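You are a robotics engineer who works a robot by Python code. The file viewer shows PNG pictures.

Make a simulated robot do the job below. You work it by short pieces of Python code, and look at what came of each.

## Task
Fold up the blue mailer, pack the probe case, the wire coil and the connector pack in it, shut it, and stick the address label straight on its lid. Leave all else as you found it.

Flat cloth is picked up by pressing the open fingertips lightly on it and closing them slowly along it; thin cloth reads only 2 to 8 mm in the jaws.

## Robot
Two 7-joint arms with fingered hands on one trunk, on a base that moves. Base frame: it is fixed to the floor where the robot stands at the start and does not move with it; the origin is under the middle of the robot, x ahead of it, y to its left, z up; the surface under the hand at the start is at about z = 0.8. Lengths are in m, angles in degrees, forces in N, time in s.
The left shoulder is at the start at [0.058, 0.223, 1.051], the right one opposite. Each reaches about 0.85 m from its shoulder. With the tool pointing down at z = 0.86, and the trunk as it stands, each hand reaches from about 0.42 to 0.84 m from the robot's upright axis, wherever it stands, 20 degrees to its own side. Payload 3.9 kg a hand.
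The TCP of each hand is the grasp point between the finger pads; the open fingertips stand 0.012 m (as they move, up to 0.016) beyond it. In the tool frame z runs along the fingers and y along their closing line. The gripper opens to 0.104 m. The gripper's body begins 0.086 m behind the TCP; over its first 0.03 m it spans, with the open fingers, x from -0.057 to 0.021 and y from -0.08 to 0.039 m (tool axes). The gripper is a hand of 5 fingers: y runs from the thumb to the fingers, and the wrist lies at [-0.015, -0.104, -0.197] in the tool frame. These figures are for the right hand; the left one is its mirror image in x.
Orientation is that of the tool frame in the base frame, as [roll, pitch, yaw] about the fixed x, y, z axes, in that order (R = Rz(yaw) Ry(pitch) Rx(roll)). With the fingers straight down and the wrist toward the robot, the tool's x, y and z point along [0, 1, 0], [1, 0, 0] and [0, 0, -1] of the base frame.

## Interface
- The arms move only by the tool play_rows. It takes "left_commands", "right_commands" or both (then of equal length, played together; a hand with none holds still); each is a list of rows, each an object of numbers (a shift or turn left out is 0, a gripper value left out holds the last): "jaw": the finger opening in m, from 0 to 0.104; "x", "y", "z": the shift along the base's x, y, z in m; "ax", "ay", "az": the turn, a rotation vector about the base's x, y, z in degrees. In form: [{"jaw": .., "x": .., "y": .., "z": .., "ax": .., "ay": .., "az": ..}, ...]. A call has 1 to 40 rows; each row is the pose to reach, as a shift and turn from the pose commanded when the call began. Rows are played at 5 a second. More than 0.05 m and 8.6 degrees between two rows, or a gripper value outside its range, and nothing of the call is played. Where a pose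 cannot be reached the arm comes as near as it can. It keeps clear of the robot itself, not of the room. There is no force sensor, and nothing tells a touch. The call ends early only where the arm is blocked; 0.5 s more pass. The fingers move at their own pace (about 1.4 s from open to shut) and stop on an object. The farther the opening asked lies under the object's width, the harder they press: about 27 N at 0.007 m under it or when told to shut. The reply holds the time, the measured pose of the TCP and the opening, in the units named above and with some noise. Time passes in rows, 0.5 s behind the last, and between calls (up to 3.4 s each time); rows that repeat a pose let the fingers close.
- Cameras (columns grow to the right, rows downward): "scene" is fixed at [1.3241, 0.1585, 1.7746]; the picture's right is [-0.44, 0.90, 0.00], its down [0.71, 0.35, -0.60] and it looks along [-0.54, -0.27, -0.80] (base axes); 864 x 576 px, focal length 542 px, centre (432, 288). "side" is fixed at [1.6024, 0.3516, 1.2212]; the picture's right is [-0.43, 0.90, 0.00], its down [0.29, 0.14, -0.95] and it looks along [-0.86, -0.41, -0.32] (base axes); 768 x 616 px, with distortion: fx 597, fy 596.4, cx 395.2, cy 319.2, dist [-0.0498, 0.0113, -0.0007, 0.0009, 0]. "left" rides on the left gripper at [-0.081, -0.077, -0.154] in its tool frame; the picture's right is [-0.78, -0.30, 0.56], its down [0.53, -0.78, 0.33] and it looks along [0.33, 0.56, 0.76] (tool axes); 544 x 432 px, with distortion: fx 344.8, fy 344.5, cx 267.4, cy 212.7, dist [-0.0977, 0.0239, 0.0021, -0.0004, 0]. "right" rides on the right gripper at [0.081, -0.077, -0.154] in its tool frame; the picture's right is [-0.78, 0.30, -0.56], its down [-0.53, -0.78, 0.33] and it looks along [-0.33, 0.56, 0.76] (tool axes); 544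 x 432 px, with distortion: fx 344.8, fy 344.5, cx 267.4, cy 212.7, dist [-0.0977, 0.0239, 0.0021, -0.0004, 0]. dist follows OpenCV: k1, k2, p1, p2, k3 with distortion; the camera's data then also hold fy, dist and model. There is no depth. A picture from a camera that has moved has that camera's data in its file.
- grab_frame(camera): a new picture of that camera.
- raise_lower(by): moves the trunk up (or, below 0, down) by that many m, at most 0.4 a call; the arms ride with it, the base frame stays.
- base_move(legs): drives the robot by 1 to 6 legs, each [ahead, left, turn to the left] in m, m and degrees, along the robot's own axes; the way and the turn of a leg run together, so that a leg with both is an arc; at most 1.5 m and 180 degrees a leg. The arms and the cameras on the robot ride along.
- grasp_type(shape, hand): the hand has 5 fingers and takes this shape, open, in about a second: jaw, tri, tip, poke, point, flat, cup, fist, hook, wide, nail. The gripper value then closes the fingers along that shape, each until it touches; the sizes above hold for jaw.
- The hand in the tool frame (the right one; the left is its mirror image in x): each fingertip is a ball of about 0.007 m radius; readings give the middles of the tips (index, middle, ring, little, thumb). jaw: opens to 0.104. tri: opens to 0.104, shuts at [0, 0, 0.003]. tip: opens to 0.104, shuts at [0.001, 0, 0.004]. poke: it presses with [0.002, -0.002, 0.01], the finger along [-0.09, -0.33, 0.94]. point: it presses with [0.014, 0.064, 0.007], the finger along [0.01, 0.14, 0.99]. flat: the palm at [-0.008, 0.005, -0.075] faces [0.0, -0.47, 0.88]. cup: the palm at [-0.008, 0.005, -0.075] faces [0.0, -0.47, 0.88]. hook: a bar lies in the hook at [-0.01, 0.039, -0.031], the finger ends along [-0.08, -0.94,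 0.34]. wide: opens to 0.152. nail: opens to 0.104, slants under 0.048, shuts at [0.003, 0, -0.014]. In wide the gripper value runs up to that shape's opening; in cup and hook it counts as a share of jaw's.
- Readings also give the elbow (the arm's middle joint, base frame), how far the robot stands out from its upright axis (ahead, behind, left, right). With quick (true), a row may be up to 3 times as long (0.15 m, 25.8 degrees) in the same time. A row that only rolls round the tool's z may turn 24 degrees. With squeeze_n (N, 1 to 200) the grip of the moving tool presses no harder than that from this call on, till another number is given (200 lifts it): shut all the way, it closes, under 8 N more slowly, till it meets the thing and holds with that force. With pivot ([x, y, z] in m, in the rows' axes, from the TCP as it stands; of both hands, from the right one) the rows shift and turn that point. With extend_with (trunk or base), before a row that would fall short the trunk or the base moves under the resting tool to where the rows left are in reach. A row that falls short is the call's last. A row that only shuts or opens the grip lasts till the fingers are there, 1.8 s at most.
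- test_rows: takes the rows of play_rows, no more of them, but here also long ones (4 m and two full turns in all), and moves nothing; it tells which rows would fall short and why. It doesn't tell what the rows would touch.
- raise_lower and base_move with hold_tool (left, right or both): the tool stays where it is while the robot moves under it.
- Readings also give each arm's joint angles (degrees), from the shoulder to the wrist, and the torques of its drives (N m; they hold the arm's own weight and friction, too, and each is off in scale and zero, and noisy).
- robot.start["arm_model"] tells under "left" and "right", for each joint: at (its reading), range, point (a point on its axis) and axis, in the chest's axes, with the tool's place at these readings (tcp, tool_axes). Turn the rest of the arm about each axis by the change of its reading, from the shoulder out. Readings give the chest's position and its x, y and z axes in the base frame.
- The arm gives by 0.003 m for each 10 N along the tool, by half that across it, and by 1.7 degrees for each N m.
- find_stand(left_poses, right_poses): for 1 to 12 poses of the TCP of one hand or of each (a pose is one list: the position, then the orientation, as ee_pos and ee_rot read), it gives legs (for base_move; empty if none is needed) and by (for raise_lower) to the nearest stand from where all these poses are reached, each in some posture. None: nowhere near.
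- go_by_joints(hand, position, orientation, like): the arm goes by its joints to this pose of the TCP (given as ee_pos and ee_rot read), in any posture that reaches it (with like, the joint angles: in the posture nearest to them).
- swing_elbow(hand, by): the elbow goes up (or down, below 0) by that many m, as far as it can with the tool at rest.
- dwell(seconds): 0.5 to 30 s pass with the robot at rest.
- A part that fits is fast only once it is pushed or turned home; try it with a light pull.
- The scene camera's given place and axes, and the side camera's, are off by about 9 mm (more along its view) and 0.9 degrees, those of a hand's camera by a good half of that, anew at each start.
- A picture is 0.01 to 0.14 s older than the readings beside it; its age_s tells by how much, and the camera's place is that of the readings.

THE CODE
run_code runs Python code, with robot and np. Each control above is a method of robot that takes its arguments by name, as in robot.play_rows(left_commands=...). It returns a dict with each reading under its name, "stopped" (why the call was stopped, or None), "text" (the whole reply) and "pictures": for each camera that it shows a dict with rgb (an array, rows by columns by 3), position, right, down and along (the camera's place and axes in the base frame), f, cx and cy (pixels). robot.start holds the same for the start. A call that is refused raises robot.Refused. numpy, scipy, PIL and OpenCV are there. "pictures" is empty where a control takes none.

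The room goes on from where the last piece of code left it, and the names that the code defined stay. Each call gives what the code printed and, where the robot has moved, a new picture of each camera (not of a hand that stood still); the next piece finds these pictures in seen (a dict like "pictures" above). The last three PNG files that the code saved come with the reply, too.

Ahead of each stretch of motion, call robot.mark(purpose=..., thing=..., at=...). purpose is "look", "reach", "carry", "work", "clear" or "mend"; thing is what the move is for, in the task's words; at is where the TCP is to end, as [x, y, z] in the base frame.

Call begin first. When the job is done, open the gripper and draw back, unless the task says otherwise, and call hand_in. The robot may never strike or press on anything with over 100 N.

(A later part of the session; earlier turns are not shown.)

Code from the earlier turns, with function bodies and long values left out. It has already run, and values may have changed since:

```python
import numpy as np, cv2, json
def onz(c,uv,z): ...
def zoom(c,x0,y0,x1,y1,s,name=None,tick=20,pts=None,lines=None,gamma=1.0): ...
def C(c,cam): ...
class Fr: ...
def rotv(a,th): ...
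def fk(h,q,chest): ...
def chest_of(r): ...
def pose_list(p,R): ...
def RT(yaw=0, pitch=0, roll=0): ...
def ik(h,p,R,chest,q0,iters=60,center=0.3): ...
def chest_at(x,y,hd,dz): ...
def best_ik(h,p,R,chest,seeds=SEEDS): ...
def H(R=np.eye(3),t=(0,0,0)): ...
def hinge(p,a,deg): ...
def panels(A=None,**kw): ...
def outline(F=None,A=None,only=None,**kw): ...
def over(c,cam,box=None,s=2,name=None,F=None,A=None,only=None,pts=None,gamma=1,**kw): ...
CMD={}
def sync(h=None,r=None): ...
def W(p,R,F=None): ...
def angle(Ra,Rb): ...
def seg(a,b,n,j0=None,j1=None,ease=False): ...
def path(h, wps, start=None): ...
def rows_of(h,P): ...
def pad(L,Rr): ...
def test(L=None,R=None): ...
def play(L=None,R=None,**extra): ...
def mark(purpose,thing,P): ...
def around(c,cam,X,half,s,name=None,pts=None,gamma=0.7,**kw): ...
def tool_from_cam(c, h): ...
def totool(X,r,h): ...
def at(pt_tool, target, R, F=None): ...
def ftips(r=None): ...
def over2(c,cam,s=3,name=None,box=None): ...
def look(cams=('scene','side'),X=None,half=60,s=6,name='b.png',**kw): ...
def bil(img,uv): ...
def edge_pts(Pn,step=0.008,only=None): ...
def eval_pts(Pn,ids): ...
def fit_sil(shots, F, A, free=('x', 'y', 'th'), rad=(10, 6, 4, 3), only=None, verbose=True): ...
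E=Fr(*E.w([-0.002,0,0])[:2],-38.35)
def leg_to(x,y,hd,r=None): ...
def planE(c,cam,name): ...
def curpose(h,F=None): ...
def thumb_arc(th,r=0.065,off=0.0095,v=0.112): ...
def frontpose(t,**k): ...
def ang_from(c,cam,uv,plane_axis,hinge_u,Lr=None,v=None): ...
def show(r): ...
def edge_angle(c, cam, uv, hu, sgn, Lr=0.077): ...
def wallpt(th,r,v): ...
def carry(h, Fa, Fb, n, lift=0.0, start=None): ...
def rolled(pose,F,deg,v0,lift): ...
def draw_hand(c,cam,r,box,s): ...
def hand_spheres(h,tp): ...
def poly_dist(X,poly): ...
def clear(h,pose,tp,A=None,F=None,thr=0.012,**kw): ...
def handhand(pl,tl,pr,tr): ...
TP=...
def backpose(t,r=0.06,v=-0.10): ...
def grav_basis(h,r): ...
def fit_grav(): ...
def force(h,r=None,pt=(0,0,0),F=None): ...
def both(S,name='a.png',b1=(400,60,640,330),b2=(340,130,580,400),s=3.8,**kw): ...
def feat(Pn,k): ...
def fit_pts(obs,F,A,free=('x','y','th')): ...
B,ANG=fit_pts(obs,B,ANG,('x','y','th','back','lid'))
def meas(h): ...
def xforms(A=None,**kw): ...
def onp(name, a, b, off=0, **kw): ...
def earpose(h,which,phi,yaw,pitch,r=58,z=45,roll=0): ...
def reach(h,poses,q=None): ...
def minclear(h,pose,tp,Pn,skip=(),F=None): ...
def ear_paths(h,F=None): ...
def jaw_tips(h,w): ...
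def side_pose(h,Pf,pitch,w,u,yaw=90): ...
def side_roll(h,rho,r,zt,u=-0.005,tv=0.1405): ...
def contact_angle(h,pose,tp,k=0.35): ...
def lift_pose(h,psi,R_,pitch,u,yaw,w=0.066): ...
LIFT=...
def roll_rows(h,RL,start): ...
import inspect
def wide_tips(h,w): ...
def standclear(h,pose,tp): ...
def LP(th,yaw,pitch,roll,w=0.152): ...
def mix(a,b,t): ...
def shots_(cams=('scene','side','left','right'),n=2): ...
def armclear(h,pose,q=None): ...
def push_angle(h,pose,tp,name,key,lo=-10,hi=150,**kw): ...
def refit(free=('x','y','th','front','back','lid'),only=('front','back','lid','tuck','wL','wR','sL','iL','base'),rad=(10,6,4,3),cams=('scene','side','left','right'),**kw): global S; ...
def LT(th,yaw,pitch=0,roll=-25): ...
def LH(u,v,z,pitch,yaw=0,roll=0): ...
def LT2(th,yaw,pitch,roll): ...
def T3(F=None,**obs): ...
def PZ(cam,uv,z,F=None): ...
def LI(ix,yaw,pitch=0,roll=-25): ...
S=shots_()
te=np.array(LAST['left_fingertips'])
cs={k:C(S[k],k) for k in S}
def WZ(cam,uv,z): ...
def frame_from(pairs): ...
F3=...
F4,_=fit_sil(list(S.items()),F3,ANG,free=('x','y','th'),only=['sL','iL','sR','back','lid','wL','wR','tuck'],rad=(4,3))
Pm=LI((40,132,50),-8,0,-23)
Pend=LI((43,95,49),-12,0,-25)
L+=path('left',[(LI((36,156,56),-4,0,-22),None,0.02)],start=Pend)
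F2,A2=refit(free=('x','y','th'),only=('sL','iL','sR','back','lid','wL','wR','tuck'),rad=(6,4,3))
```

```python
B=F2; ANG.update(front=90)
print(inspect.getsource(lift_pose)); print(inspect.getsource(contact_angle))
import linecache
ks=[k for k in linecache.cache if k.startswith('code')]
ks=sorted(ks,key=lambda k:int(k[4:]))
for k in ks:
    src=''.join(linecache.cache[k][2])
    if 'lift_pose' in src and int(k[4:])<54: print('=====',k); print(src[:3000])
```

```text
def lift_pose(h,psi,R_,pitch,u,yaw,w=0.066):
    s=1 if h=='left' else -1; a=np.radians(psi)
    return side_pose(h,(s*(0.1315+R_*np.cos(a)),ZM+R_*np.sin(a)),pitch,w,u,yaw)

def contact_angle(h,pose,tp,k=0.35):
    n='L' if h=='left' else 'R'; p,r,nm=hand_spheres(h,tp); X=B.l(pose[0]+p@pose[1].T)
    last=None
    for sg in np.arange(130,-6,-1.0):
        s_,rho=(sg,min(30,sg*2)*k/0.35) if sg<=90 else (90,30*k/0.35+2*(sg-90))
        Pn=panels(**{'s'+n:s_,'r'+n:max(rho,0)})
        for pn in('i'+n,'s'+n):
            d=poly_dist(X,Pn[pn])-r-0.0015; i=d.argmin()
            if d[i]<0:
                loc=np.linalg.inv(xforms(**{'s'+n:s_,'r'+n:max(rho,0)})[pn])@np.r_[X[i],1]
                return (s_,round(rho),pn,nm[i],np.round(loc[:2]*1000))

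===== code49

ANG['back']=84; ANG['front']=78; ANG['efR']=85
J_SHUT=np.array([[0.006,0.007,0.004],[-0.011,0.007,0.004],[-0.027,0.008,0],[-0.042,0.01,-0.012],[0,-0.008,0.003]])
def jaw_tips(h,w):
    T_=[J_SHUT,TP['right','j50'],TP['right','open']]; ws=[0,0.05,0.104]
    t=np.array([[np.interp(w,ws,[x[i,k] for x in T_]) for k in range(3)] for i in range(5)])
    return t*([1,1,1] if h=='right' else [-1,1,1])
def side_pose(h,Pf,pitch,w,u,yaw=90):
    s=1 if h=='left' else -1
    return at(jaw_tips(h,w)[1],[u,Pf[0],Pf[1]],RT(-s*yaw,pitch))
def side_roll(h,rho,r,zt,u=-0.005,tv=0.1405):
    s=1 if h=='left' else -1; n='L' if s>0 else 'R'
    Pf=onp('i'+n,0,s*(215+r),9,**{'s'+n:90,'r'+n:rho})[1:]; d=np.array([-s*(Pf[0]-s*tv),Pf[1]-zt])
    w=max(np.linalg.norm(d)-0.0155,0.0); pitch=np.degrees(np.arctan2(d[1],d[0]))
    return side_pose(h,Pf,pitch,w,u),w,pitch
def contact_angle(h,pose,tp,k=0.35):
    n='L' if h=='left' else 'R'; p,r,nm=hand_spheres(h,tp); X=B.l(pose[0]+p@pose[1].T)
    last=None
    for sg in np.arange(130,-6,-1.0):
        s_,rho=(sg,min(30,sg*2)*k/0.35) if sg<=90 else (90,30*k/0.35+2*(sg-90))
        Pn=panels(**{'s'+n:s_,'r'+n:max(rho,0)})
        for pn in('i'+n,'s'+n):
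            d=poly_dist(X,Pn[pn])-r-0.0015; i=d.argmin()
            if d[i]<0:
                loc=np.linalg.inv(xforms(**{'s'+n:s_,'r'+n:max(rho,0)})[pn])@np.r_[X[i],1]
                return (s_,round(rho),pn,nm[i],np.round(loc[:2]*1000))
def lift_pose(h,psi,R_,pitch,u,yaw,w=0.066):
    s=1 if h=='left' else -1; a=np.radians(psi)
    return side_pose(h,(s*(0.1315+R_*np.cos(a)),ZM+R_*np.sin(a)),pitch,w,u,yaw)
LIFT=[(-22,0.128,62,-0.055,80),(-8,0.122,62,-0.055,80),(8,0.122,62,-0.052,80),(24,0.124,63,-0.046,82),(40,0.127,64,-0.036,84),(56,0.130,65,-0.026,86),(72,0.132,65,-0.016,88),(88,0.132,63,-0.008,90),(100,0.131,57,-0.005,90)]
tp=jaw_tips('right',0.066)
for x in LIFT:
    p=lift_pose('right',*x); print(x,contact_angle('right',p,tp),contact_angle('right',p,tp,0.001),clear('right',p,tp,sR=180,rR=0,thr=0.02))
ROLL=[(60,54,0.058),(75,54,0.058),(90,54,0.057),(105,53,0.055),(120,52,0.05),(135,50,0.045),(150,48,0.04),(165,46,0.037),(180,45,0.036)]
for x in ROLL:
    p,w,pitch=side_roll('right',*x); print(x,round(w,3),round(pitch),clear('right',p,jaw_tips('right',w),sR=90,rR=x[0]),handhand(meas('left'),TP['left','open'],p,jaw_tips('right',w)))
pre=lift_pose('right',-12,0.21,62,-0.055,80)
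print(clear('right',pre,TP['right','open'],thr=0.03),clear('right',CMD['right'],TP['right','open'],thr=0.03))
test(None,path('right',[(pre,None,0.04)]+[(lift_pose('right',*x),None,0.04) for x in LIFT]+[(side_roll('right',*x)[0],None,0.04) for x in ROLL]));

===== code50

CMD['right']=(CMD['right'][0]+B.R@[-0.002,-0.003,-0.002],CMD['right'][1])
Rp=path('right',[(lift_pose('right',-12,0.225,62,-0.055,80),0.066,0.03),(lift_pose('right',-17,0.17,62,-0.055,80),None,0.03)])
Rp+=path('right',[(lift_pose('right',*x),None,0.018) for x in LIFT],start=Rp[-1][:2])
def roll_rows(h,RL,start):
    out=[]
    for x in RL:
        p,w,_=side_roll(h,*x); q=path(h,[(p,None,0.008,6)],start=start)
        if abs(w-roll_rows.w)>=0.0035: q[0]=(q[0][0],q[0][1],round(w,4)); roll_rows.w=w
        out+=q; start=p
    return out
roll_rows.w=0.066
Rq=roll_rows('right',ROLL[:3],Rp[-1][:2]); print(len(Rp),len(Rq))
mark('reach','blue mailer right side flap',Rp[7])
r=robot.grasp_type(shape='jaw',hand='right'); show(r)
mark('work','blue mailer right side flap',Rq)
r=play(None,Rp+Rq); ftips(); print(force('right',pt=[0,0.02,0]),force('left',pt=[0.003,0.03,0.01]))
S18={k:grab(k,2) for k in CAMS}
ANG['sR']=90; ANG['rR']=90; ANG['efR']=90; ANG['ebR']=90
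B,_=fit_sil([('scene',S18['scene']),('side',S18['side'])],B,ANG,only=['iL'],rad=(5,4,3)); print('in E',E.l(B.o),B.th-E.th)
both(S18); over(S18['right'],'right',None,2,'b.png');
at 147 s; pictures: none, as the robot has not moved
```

```python
def FE(x,y,th):
    o=E.w([x,y,0]); return Fr(o[0],o[1],E.th+th)
Bt=FE(0.122,-0.075,29)
st=(CMD['right'][0]+[0,0,0.003],CMD['right'][1])
Rr=[(st[0],st[1],None)]+carry('right',B,Bt,15,start=st)
def inF(F,fn,*a,**k):
    global B
    old=B; B=F
    try: return fn(*a,**k)
    finally: B=old
pre=inF(Bt,lift_pose,'left',-12,0.235,62,-0.055,80)
print('pre E',E.l(pre[0]),'cur',E.l(CMD['left'][0]))
Q1=(CMD['left'][0]+B.R@np.array([-0.02,0.03,0.045]),CMD['left'][1])
Q2=W([0.075,0.27,0.14],RT(-44,22,-12),E); Q3=W([-0.04,0.27,0.11],RT(-50,50,-3),E); Q4=W([-0.10,0.25,0.06],RT(-51,62,0),E)
L=path('left',[(Q1,0.066,0.02),(Q2,None,0.03,7),(Q3,None,0.028,7),(Q4,None,0.025)])
L[0]=(L[0][0],L[0][1],0.066)
Rr=[Rr[0]]*2+Rr
tl=jaw_tips('left',0.066)
Lp,Rp_=pad(L,Rr)
for i,(a,b) in enumerate(zip(Lp,Rp_)):
    # box frame that goes with the right hand's pose
    Rl=b[1]@st[1].T; o=b[0]+Rl@(B.o-st[0]); F=Fr(o[0],o[1],B.th+np.degrees(np.arctan2(Rl[1,0],Rl[0,0])))
    print(i,np.round(E.l(a[0]),3),round(F.th-E.th),clear('left',a,tl,F=F,thr=0.03),standclear('left',a,tl),'flap',np.round(E.l(F.w(np.array([[-0.075,0.295,0],[0.075,0.295,0]])))[:,:2],2).tolist())
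test(L,Rr); print(reach('right',[p[:2] for p in Rr[::3]]+[Rr[-1][:2]]))
```

```text
pre E [-0.12406449  0.2246634  -0.08097987] cur [0.21862068 0.18781488 0.05721667]
0 [0.219 0.2   0.072] -35  stand:wrist:81 flap [[0.25, 0.33], [0.37, 0.24]]
1 [0.219 0.212 0.087] -35  stand:wrist:81 flap [[0.25, 0.33], [0.37, 0.24]]
2 [0.22  0.224 0.102] -35  stand:wrist:82 flap [[0.25, 0.33], [0.37, 0.24]]
3 [0.195 0.232 0.109] -33  stand:palm:96 flap [[0.23, 0.33], [0.36, 0.25]]
4 [0.171 0.239 0.115] -29  stand:palm:103 flap [[0.21, 0.33], [0.35, 0.25]]
5 [0.147 0.247 0.121] -25  stand:palm:112 flap [[0.19, 0.32], [0.33, 0.26]]
6 [0.123 0.255 0.127] -21  stand:lit:127 flap [[0.17, 0.32], [0.31, 0.27]]
7 [0.099 0.262 0.134] -16  stand:lit:141 flap [[0.14, 0.31], [0.29, 0.27]]
8 [0.075 0.27  0.14 ] -11  stand:litT:155 flap [[0.11, 0.3], [0.26, 0.27]]
9 [0.052 0.27  0.134] -6  stand:litT:171 flap [[0.08, 0.29], [0.23, 0.28]]
10 [0.029 0.27  0.128] 0  stand:litT:188 flap [[0.06, 0.27], [0.21, 0.27]]
11 [0.006 0.27  0.122] 5  stand:litT:201 flap [[0.03, 0.26], [0.18, 0.27]]
12 [-0.017  0.27   0.116] 10  stand:litT:214 flap [[0.0, 0.24], [0.15, 0.26]]
13 [-0.04  0.27  0.11] 15  stand:litT:229 flap [[-0.02, 0.22], [0.12, 0.26]]
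14 [-0.055  0.265  0.098] 19  stand:litT:236 flap [[-0.04, 0.2], [0.1, 0.25]]
15 [-0.07   0.26   0.085] 23  stand:litT:244 flap [[-0.06, 0.18], [0.08, 0.24]]
16 [-0.085  0.255  0.073] 26  stand:litT:254 flap [[-0.08, 0.16], [0.06, 0.23]]
17 [-0.1   0.25  0.06] 29  stand:litT:265 flap [[-0.09, 0.15], [0.04, 0.22]]
test 18 rows: every row is in reach
left fingertips at the last pose, as now bent (base frame): [[0.331, 0.188, 0.897], [0.348, 0.188, 0.897], [0.364, 0.191, 0.899], [0.379, 0.203, 0.908], [0.336, 0.231, 0.818]]
right fingertips at the last pose, as now bent (base frame): [[0.27, -0.299, 0.817], [0.287, -0.301, 0.817], [0.303, -0.303, 0.823], [0.319, -0.303, 0.833], [0.273, -0.318, 0.819]]
([(0, 27), (0, 29), (0, 35), (0, 46), (0, 38), (0, 31), (0, 29)], array([  64.,   29.,  -71.,   58.,  102.,  -86., -102.]))
at 147 s; pictures: scene, side
```

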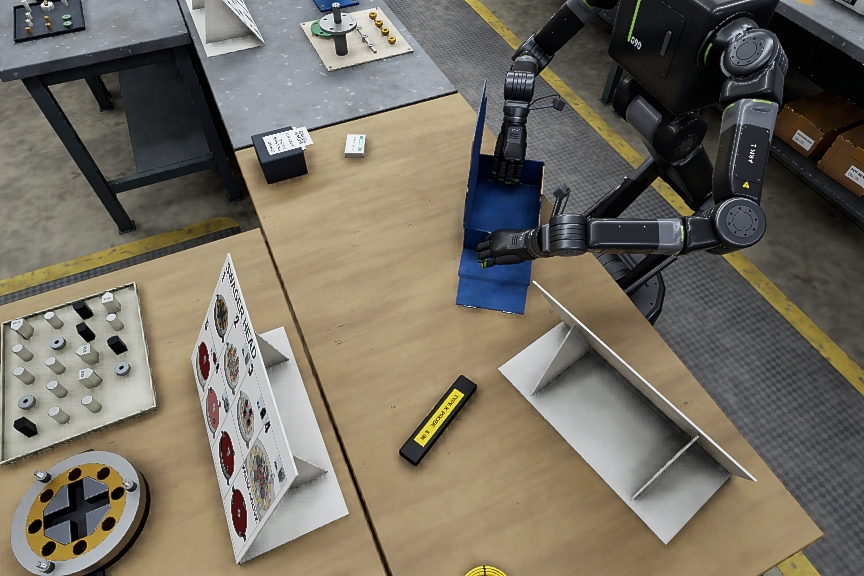

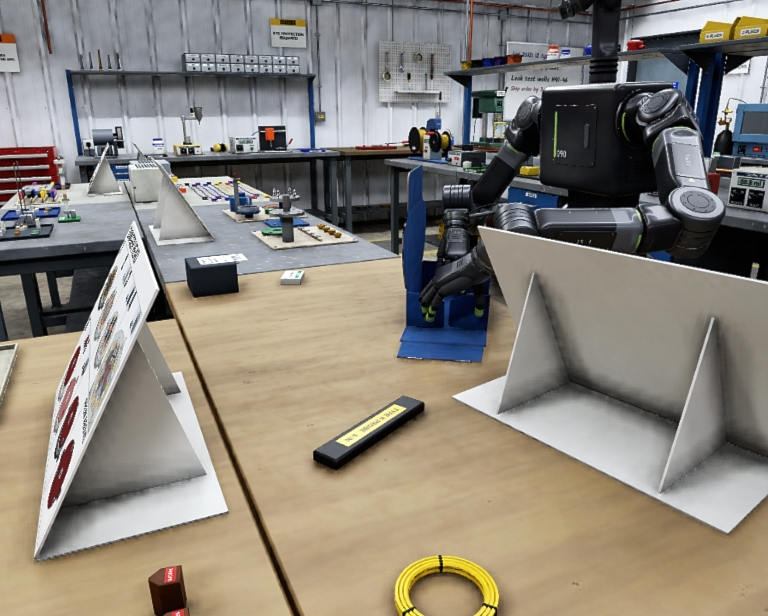

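```python
mark('carry','blue mailer: turn it so the left side flap overhangs the table edge',Rr)
r=play(L,Rr)
B=Bt
ftips(); print(force('right'),force('left'))
F2,A2=refit(free=('x','y','th'),only=('sL','iL','sR','back','lid','wL','wR','tuck','front'),rad=(14,10,6,4,3))
both(S,'c.png',b1=(400,40,640,310),b2=(340,130,580,400),gamma=0.6,F=F2)
over(S['right'],'right',None,2,'b.png',gamma=0.5,F=F2)
```

```text
t 151.6 stopped None
  left B [-312.3   31.3   57.9] rot [118.2, -0.1, 0.6] w 0.0662 wide q [-45.9, 20.4, 24.5, 104.8, 143.2, -73.2, -119.1] tq [-4.03, 3.86, 4.43, 4.1, 1.03, -0.64, -0.27]
  right B [ 174.8 -174.4   18.5] rot [-178.1, 0.2, 173.2] w 0.0079 jaw q [54.5, 23.9, -47.3, 58.9, 82.8, -97.0, -100.5] tq [13.48, 3.9, 4.6, 3.8, 0.25, -0.21, 0.05]
    left off cmd (B, mm) [-0.1 -1.1 -2.1] deg 0.2
    right off cmd (B, mm) [ 1.8  0.5 -1. ] deg 0.2
  left tips B: ix [-40.  368.1  91.2] mid [-22.8 371.7  90.8] th [-39.9 408.   20.4] tool ix/th [-0.0064, 0.04, 0.0042] [0.0005, -0.0409, 0.003]
  right tips B: ix [ -18.6 -122.9   15.6] mid [  -1.7 -122.6   15. ] th [ -12.  -141.8   17.2] tool ix/th [0.007, 0.0141, 0.0024] [0.0012, -0.0051, 0.0015]
(array([-1.3, -0.4, -5.6]), 1.9) (array([ 1.6, -4.1,  0.4]), 2.9)
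fit {'x': np.float64(0.314), 'y': np.float64(-0.1868), 'th': np.float64(-12.0546)} n 404 med 0.59
E [ 0.1301 -0.0754] 26.3 shift in B [ 6.9 -4.3] -2.7
at 152 s; pictures: scene, right, left, side, c.png, b.png
```

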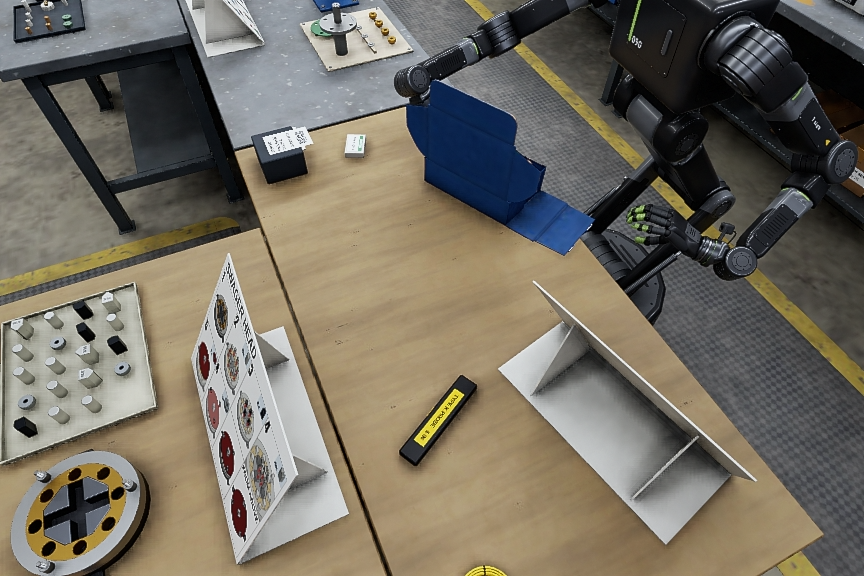

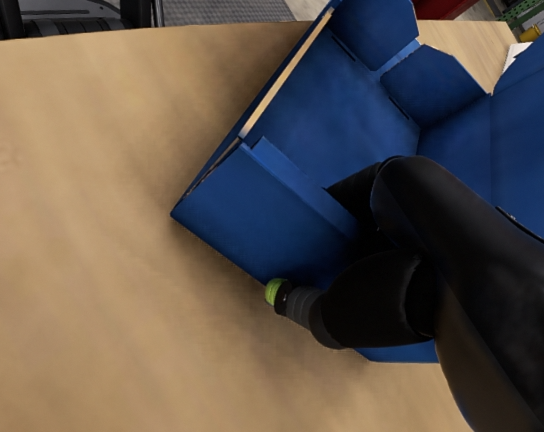

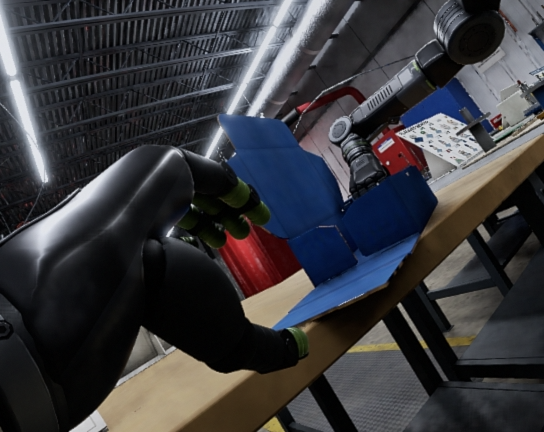

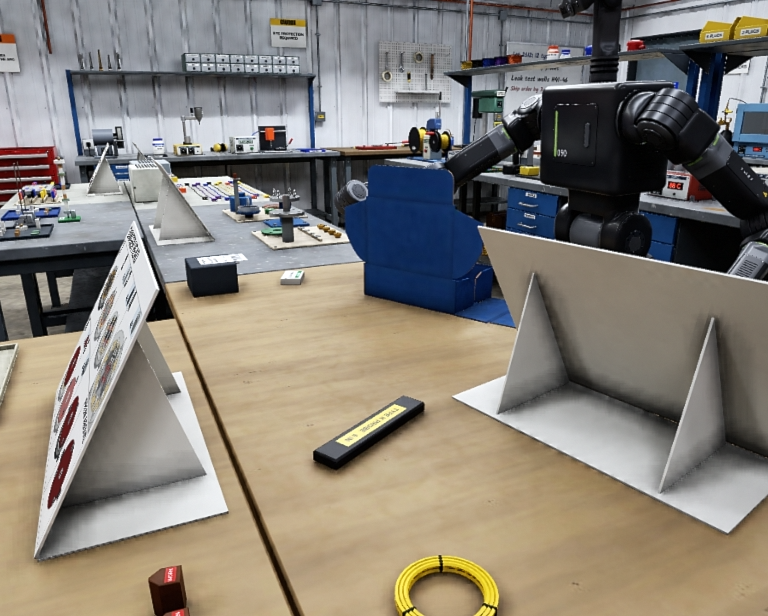

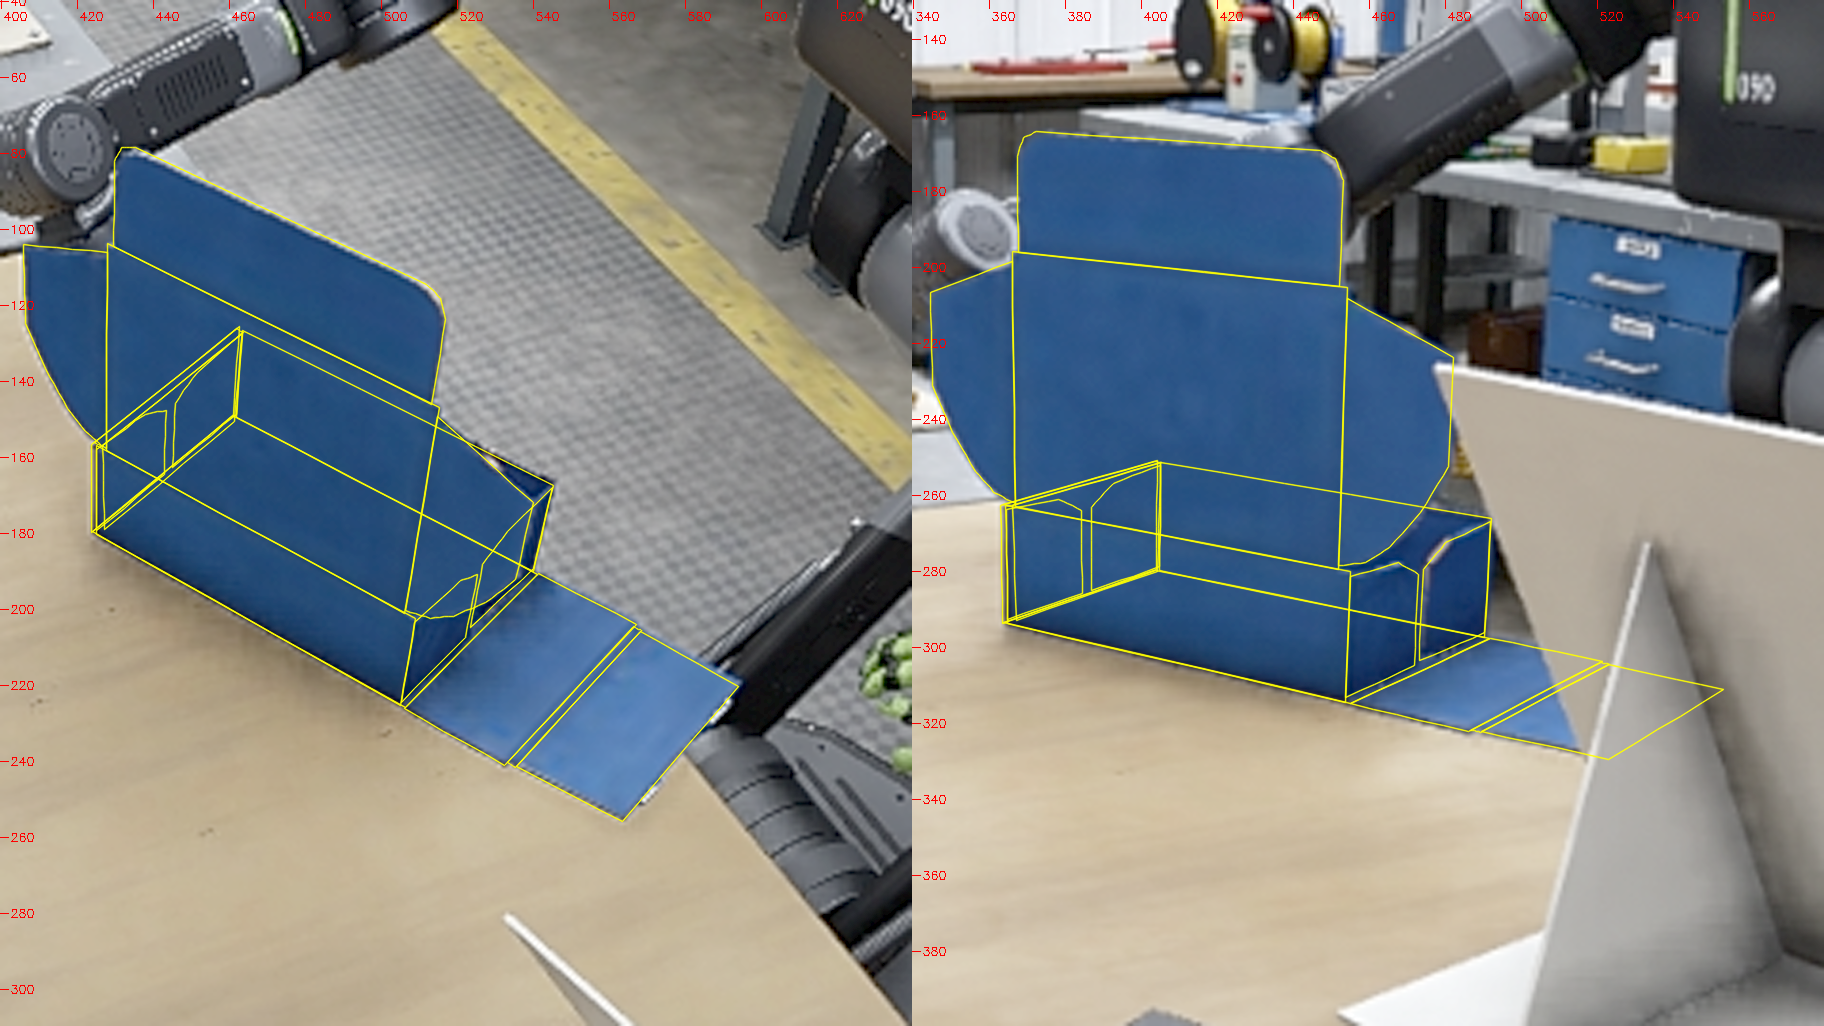

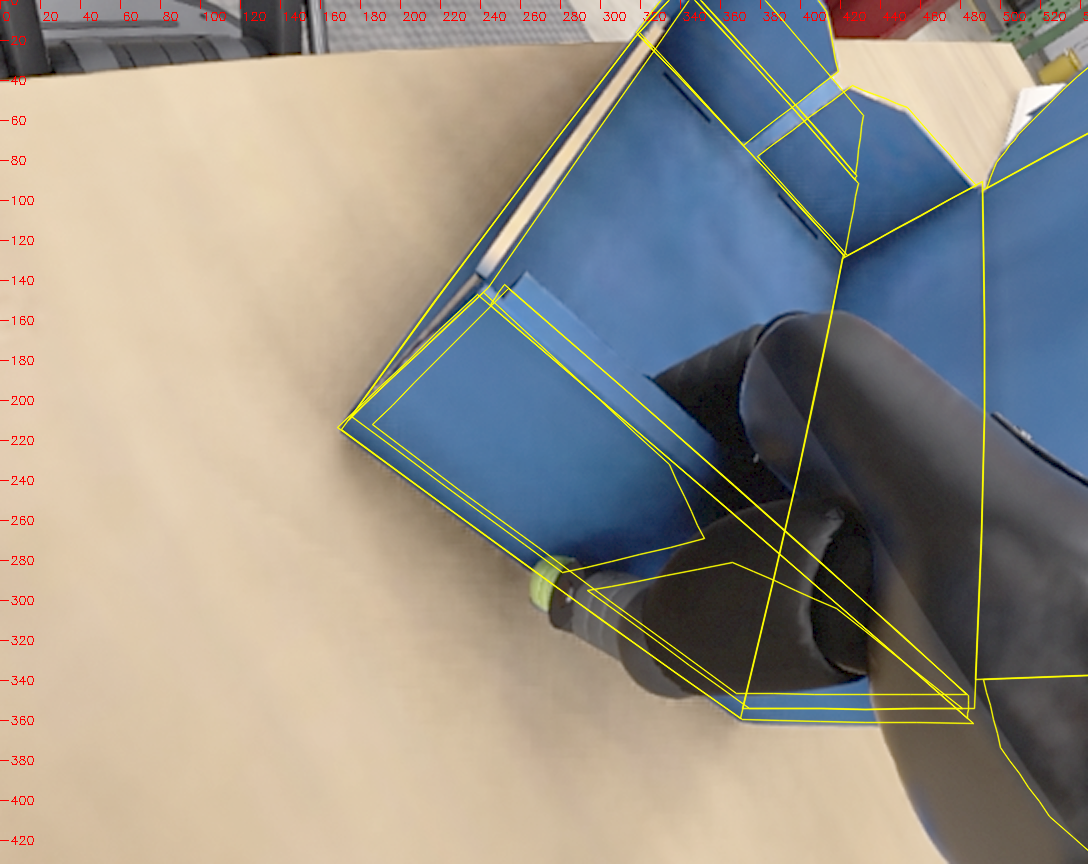

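```python
B=F2; Bn=FE(0.117,-0.075,27.3)
Ra=carry('right',B,Bn,2); e=Ra[-1]
Ra+=[(e[0],e[1],0.034)]*2
Ra+=path('right',[(W([-0.014,-0.128,0.06],RT(91,-2),Bn),None,0.025),(W([-0.018,-0.122,0.108],RT(86,0),Bn),None,0.025)],start=e[:2])
Rb=path('right',[(W([-0.05,-0.075,0.112],RT(35,2),Bn),None,0.03,8.4),(W([-0.075,-0.047,0.085],RT(6,3),Bn),None,0.03,8.4),(W([-0.078,-0.045,0.028],RT(0,3),Bn),None,0.022),(W([-0.078,-0.045,0.0075],RT(0,3),Bn),None,0.007)],start=Ra[-1][:2])
Rb[1]=(Rb[1][0],Rb[1][1],0.104); Rr=Ra+Rb
w=0.008
for i,p in enumerate(Rr):
    if p[2] is not None: wt=p[2]
    elif i==0: wt=0.008
    w=w+np.clip(wt-w,-0.0148,0.0148)
    print(i,np.round(Bn.l(p[0])*1000),round(w,3),clear('right',p,jaw_tips('right',w),F=Bn,thr=0.012))
pre=inF(Bn,lift_pose,'left',-12,0.225,62,-0.055,80); pre2=inF(Bn,lift_pose,'left',-17,0.17,62,-0.055,80)
L=path('left',[(pre,None,0.018),(pre2,None,0.018)])
for p in L[::2]+[L[-1]]+[inF(Bn,lift_pose,'left',*x) for x in LIFT[:3]]: print(np.round(Bn.l(p[0])*1000),clear('left',p,tl,F=Bn,thr=0.03))
test(L,Rr); print(len(Rr),len(L))
```

```text
0 [  -8. -135.   19.] 0.008 base:ixT:5 efR:ixT:-5 ebR:midT:-3 sR:ixT:-2 rimR:lit:5 iR:ixT:-8 table:ixT:8
1 [ -13. -132.   19.] 0.008 base:ixT:5 efR:ixT:-2 ebR:ringT:2 sR:ixT:1 rimR:palm:8 iR:ixT:-5 table:ixT:8
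2 [ -13. -132.   19.] 0.023 base:ixT:5 efR:ixT:5 ebR:midT:9 sR:ixT:9 rimR:palm:8 iR:ixT:3 table:ixT:8
3 [ -13. -132.   19.] 0.034 base:ixT:5 efR:ixT:11 sR:palm:10 rimR:palm:8 iR:palm:8 table:ixT:8
4 [ -13. -130.   40.] 0.034 iR:ixT:10
5 [ -14. -128.   60.] 0.034 
6 [ -16. -125.   84.] 0.034 sR:thT:10 rimR:thT:10
7 [ -18. -122.  108.] 0.034 
8 [ -23. -115.  109.] 0.034 
9 [ -27. -109.  109.] 0.049 
10 [ -32. -102.  110.] 0.064 
11 [-36. -95. 110.] 0.078 
12 [-41. -88. 111.] 0.093 
13 [-45. -82. 111.] 0.104 
14 [-50. -75. 112.] 0.104 
15 [-56. -68. 105.] 0.104 
16 [-62. -61.  99.] 0.104 
17 [-69. -54.  92.] 0.104 
18 [-75. -47.  85.] 0.104 
19 [-76. -46.  66.] 0.104 
20 [-77. -46.  47.] 0.104 
21 [-78. -45.  28.] 0.104 
22 [-78. -45.  21.] 0.104 base:midT:9 front:palm:11 table:thT:8
23 [-78. -45.  14.] 0.104 base:midT:2 front:palm:5 table:thT:2
24 [-78. -45.   7.] 0.104 base:midT:-4 front:palm:-0 table:thT:-5
[-47. 386.  43.] 
[-54. 382.   8.] 
[-60. 378. -27.] 
[-67. 374. -62.] 
[-70. 357. -80.] 
[-70. 328. -81.] iL:mid:30
[-70. 314. -82.] iL:mid:20
[-70. 270. -80.] iL:mid:2 table:litT:23
[-70. 272. -49.] iL:ring:-8 table:litT:24
[-67. 272. -15.] iL:ixT:8
test 25 rows: every row is in reach
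left fingertips at the last pose, as now bent (base frame): [[0.29, 0.122, 0.751], [0.307, 0.122, 0.751], [0.323, 0.125, 0.754], [0.338, 0.135, 0.757], [0.297, 0.161, 0.68]]
right fingertips at the last pose, as now bent (base frame): [[0.235, -0.204, 0.806], [0.23, -0.22, 0.806], [0.225, -0.236, 0.81], [0.225, -0.253, 0.822], [0.215, -0.206, 0.806]]
25 12
at 152 s; pictures: scene, side
```

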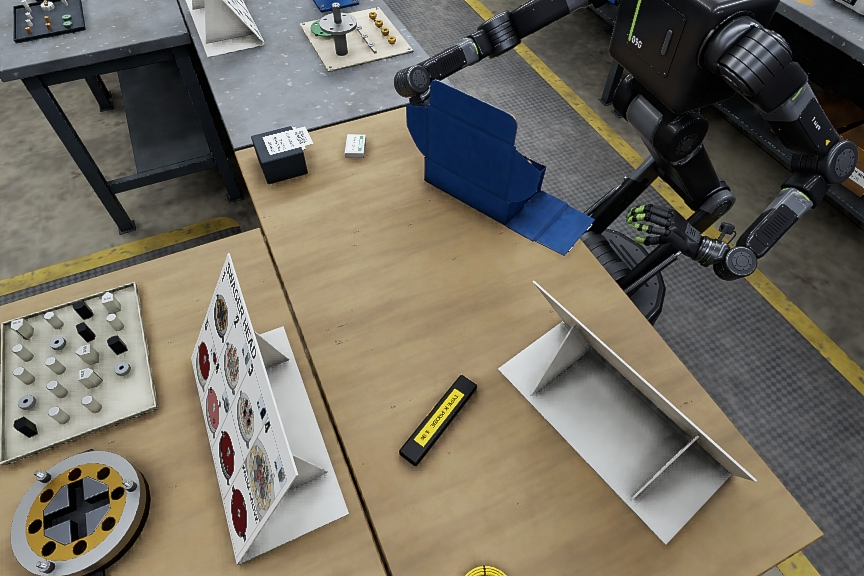

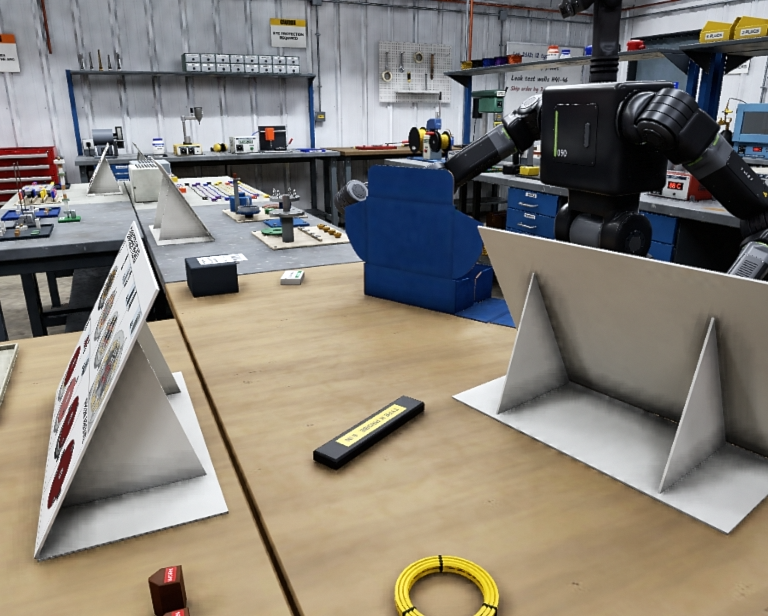

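```python
tr_=TP['right','open']
H1=at(tr_[1],[-0.02,-0.056,0.026],RT(0,-5),Bn); H2=at(tr_[1],[-0.02,-0.056,0.0062],RT(0,-5),Bn)
Rb=path('right',[(W([-0.05,-0.075,0.112],RT(35,0),Bn),None,0.03,8.4),(W([-0.075,-0.047,0.087],RT(6,-4),Bn),None,0.03,8.4),(H1,None,0.022),(H2,None,0.007)],start=Ra[-1][:2])
Rb[1]=(Rb[1][0],Rb[1][1],0.104); Rr=Ra+Rb
print(clear('right',H2,tr_,F=Bn))
L=[L[0]]*0+path('left',[(pre,None,0.012),(pre2,None,0.012)])
robot.mark(purpose='reach',thing='blue mailer: hold its base, get under the left side flap',at=[float(x) for x in H2[0]])
B=Bn
r=play(L,Rr)
ftips(); print(force('right'),force('left'))
F2,A2=refit(free=('x','y','th'),only=('sL','iL','sR','back','lid','wL','wR','tuck','front'),rad=(8,6,4,3))
over(S['right'],'right',None,2,'b.png',gamma=0.5,F=F2)
```

```text
base:midT:-4 front:th:10 table:midT:-1
t 157.2 stopped None
  left B [-69.4 316.7 -83.6] rot [117.9, 0.2, -0.9] w 0.0662 wide q [-28.5, 13.7, 9.2, 76.4, 135.4, -78.9, -135.8] tq [-1.78, 3.48, 2.83, 3.75, 0.84, -0.82, -0.21]
  right B [-78.2 -42.9  17.6] rot [-175.7, 0.4, 79.1] w 0.0956 jaw q [19.8, 36.2, -40.5, 121.1, 27.7, -75.5, 21.4] tq [4.86, 5.42, 3.07, 3.5, 0.08, 0.13, 0.04]
    left off cmd (B, mm) [ 0.5  2.6 -1.8] deg 0.3
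    right off cmd (B, mm) [0.5 1.8 1.4] deg 0.8
  left tips B: ix [-71.7 293.6 -50.2] mid [-54.5 297.2 -50.6] th [ -72.   333.  -121.2] tool ix/th [-0.0064, 0.04, 0.0042] [0.0005, -0.0409, 0.003]
  right tips B: ix [-20.4 -36.   10. ] mid [-20.3 -53.7  10.4] th [-136.4  -43.5   20.8] tool ix/th [0.0068, 0.0582, 0.0032] [-0.0005, -0.0583, 0.0012]
(array([ 0. ,  0.5, -8.6]), 0.9) (array([ 1.6, -3.5,  0.2]), 2.1)
fit {'x': np.float64(0.3068), 'y': np.float64(-0.1889), 'th': np.float64(-12.3716)} n 294 med 0.59
E [ 0.1258 -0.0815] 26.0 shift in B [ 4.8 -9.8] -1.3
at 159 s; pictures: scene, right, left, side, b.png
```

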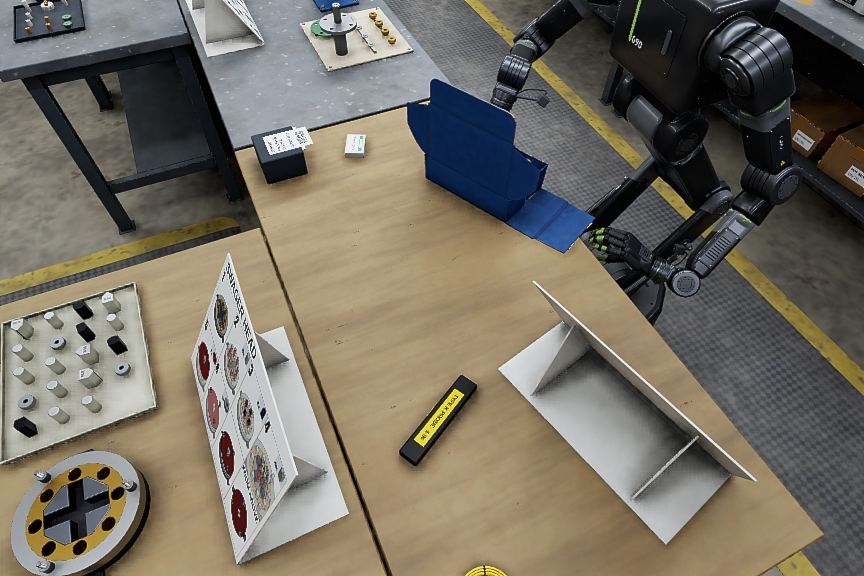

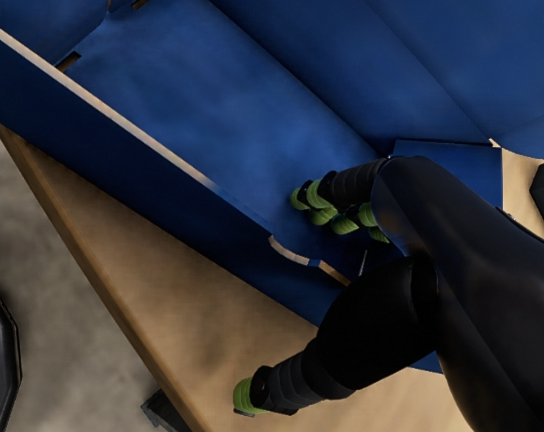

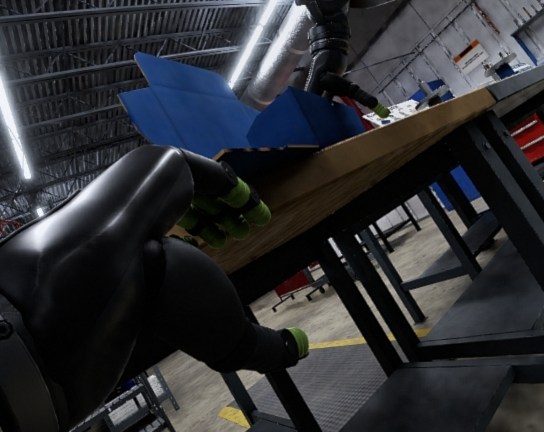

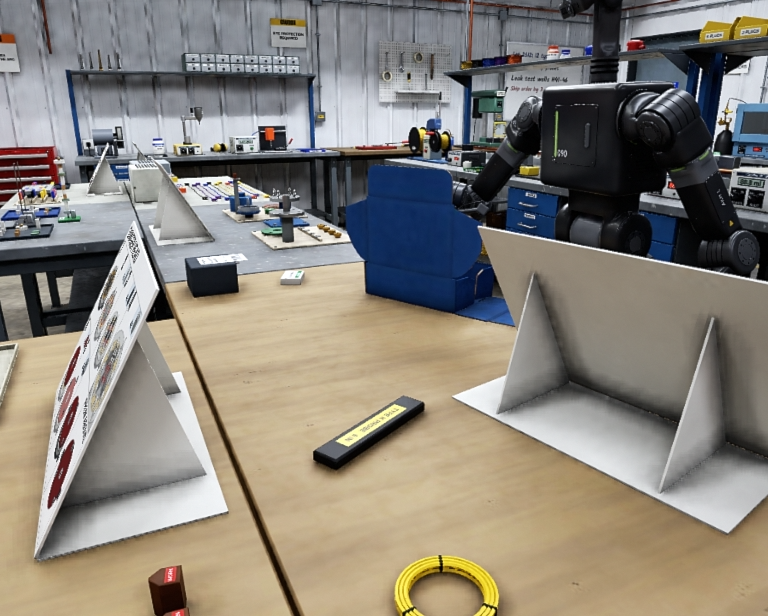

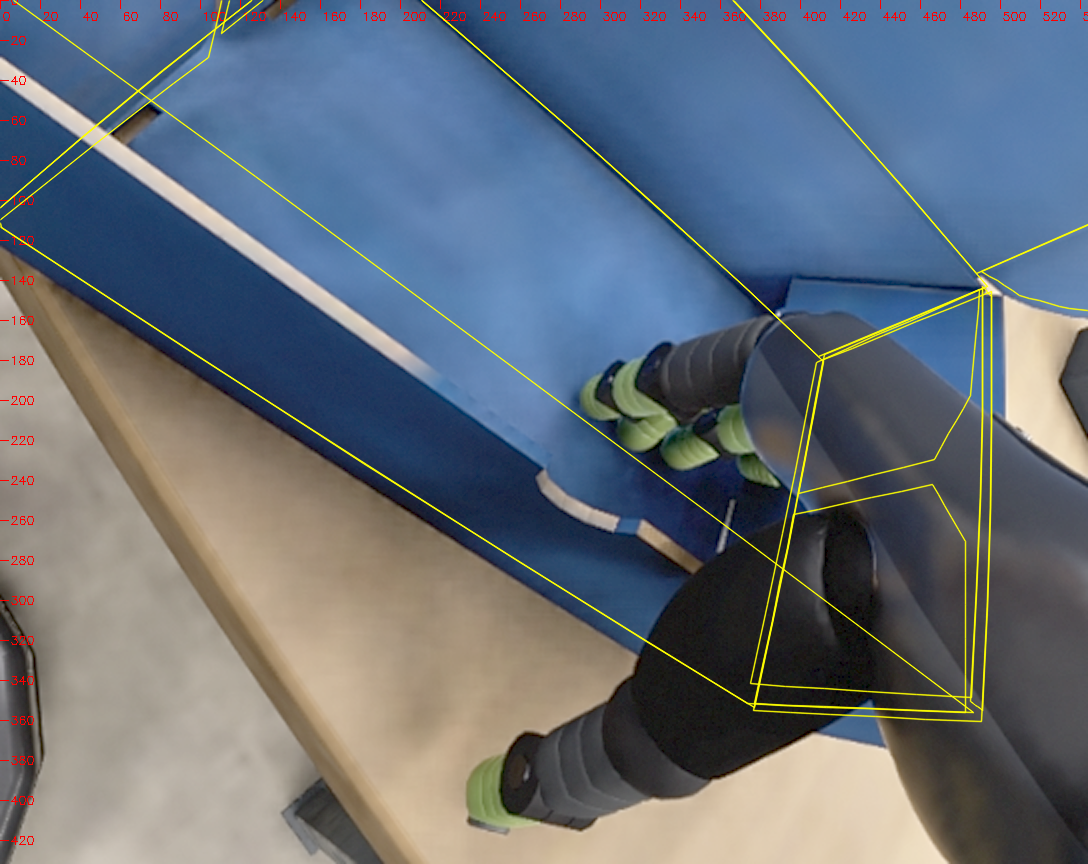

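```python
S=shots_(n=4); cs={k:C(S[k],k) for k in S}
for uv,z in(((77,55),0.003),((135,8),0.003),((0,127),0.0),((318,325),0.0),((215,0),0.003),((385,160),0.003),((0,32),0.078),((270,236),0.078),((495,146),0.079),((501,150),0.08),((502,205),0.08)): print(uv,z,PZ('right',uv,z,F2))
for z in(0.005,0.01,0.015,0.02): print(z,PZ('right',(395,140),z,F2),PZ('right',(363,262),z,F2))
both(S,'c.png',b1=(400,60,620,280),b2=(330,150,550,370),gamma=0.6,F=F2,s=4.2)
over(S['left'],'left',(100,30,420,240),3.4,'a.png',gamma=0.5,F=F2)
zoom(S['right'],330,100,544,300,5,'b.png',gamma=0.5)
```

```text
(77, 55) 0.003 [-30.5 124.    3. ]
(135, 8) 0.003 [ 23.7 123.2   3. ]
(0, 127) 0.0 [-86.4 124.1   0. ]
(318, 325) 0.0 [-85.3 -77.3   0. ]
(215, 0) 0.003 [81.1 93.1  3. ]
(385, 160) 0.003 [ 73.5 -93.6   3. ]
(0, 32) 0.078 [-91.1 111.7  78. ]
(270, 236) 0.078 [-95.3  12.   78. ]
(495, 146) 0.079 [  79.3 -130.4   79. ]
(501, 150) 0.08 [  80.6 -137.3   80. ]
(502, 205) 0.08 [  26.2 -137.6   80. ]
0.005 [102.2 -97.8   5. ] [-29.4 -95.3   5. ]
0.01 [ 94.8 -93.3  10. ] [-32.9 -90.9  10. ]
0.015 [ 87.4 -88.8  15. ] [-36.4 -86.5  15. ]
0.02 [ 80.  -84.3  20. ] [-40. -82.  20.]
at 163 s; pictures: c.png, a.png, b.png
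```

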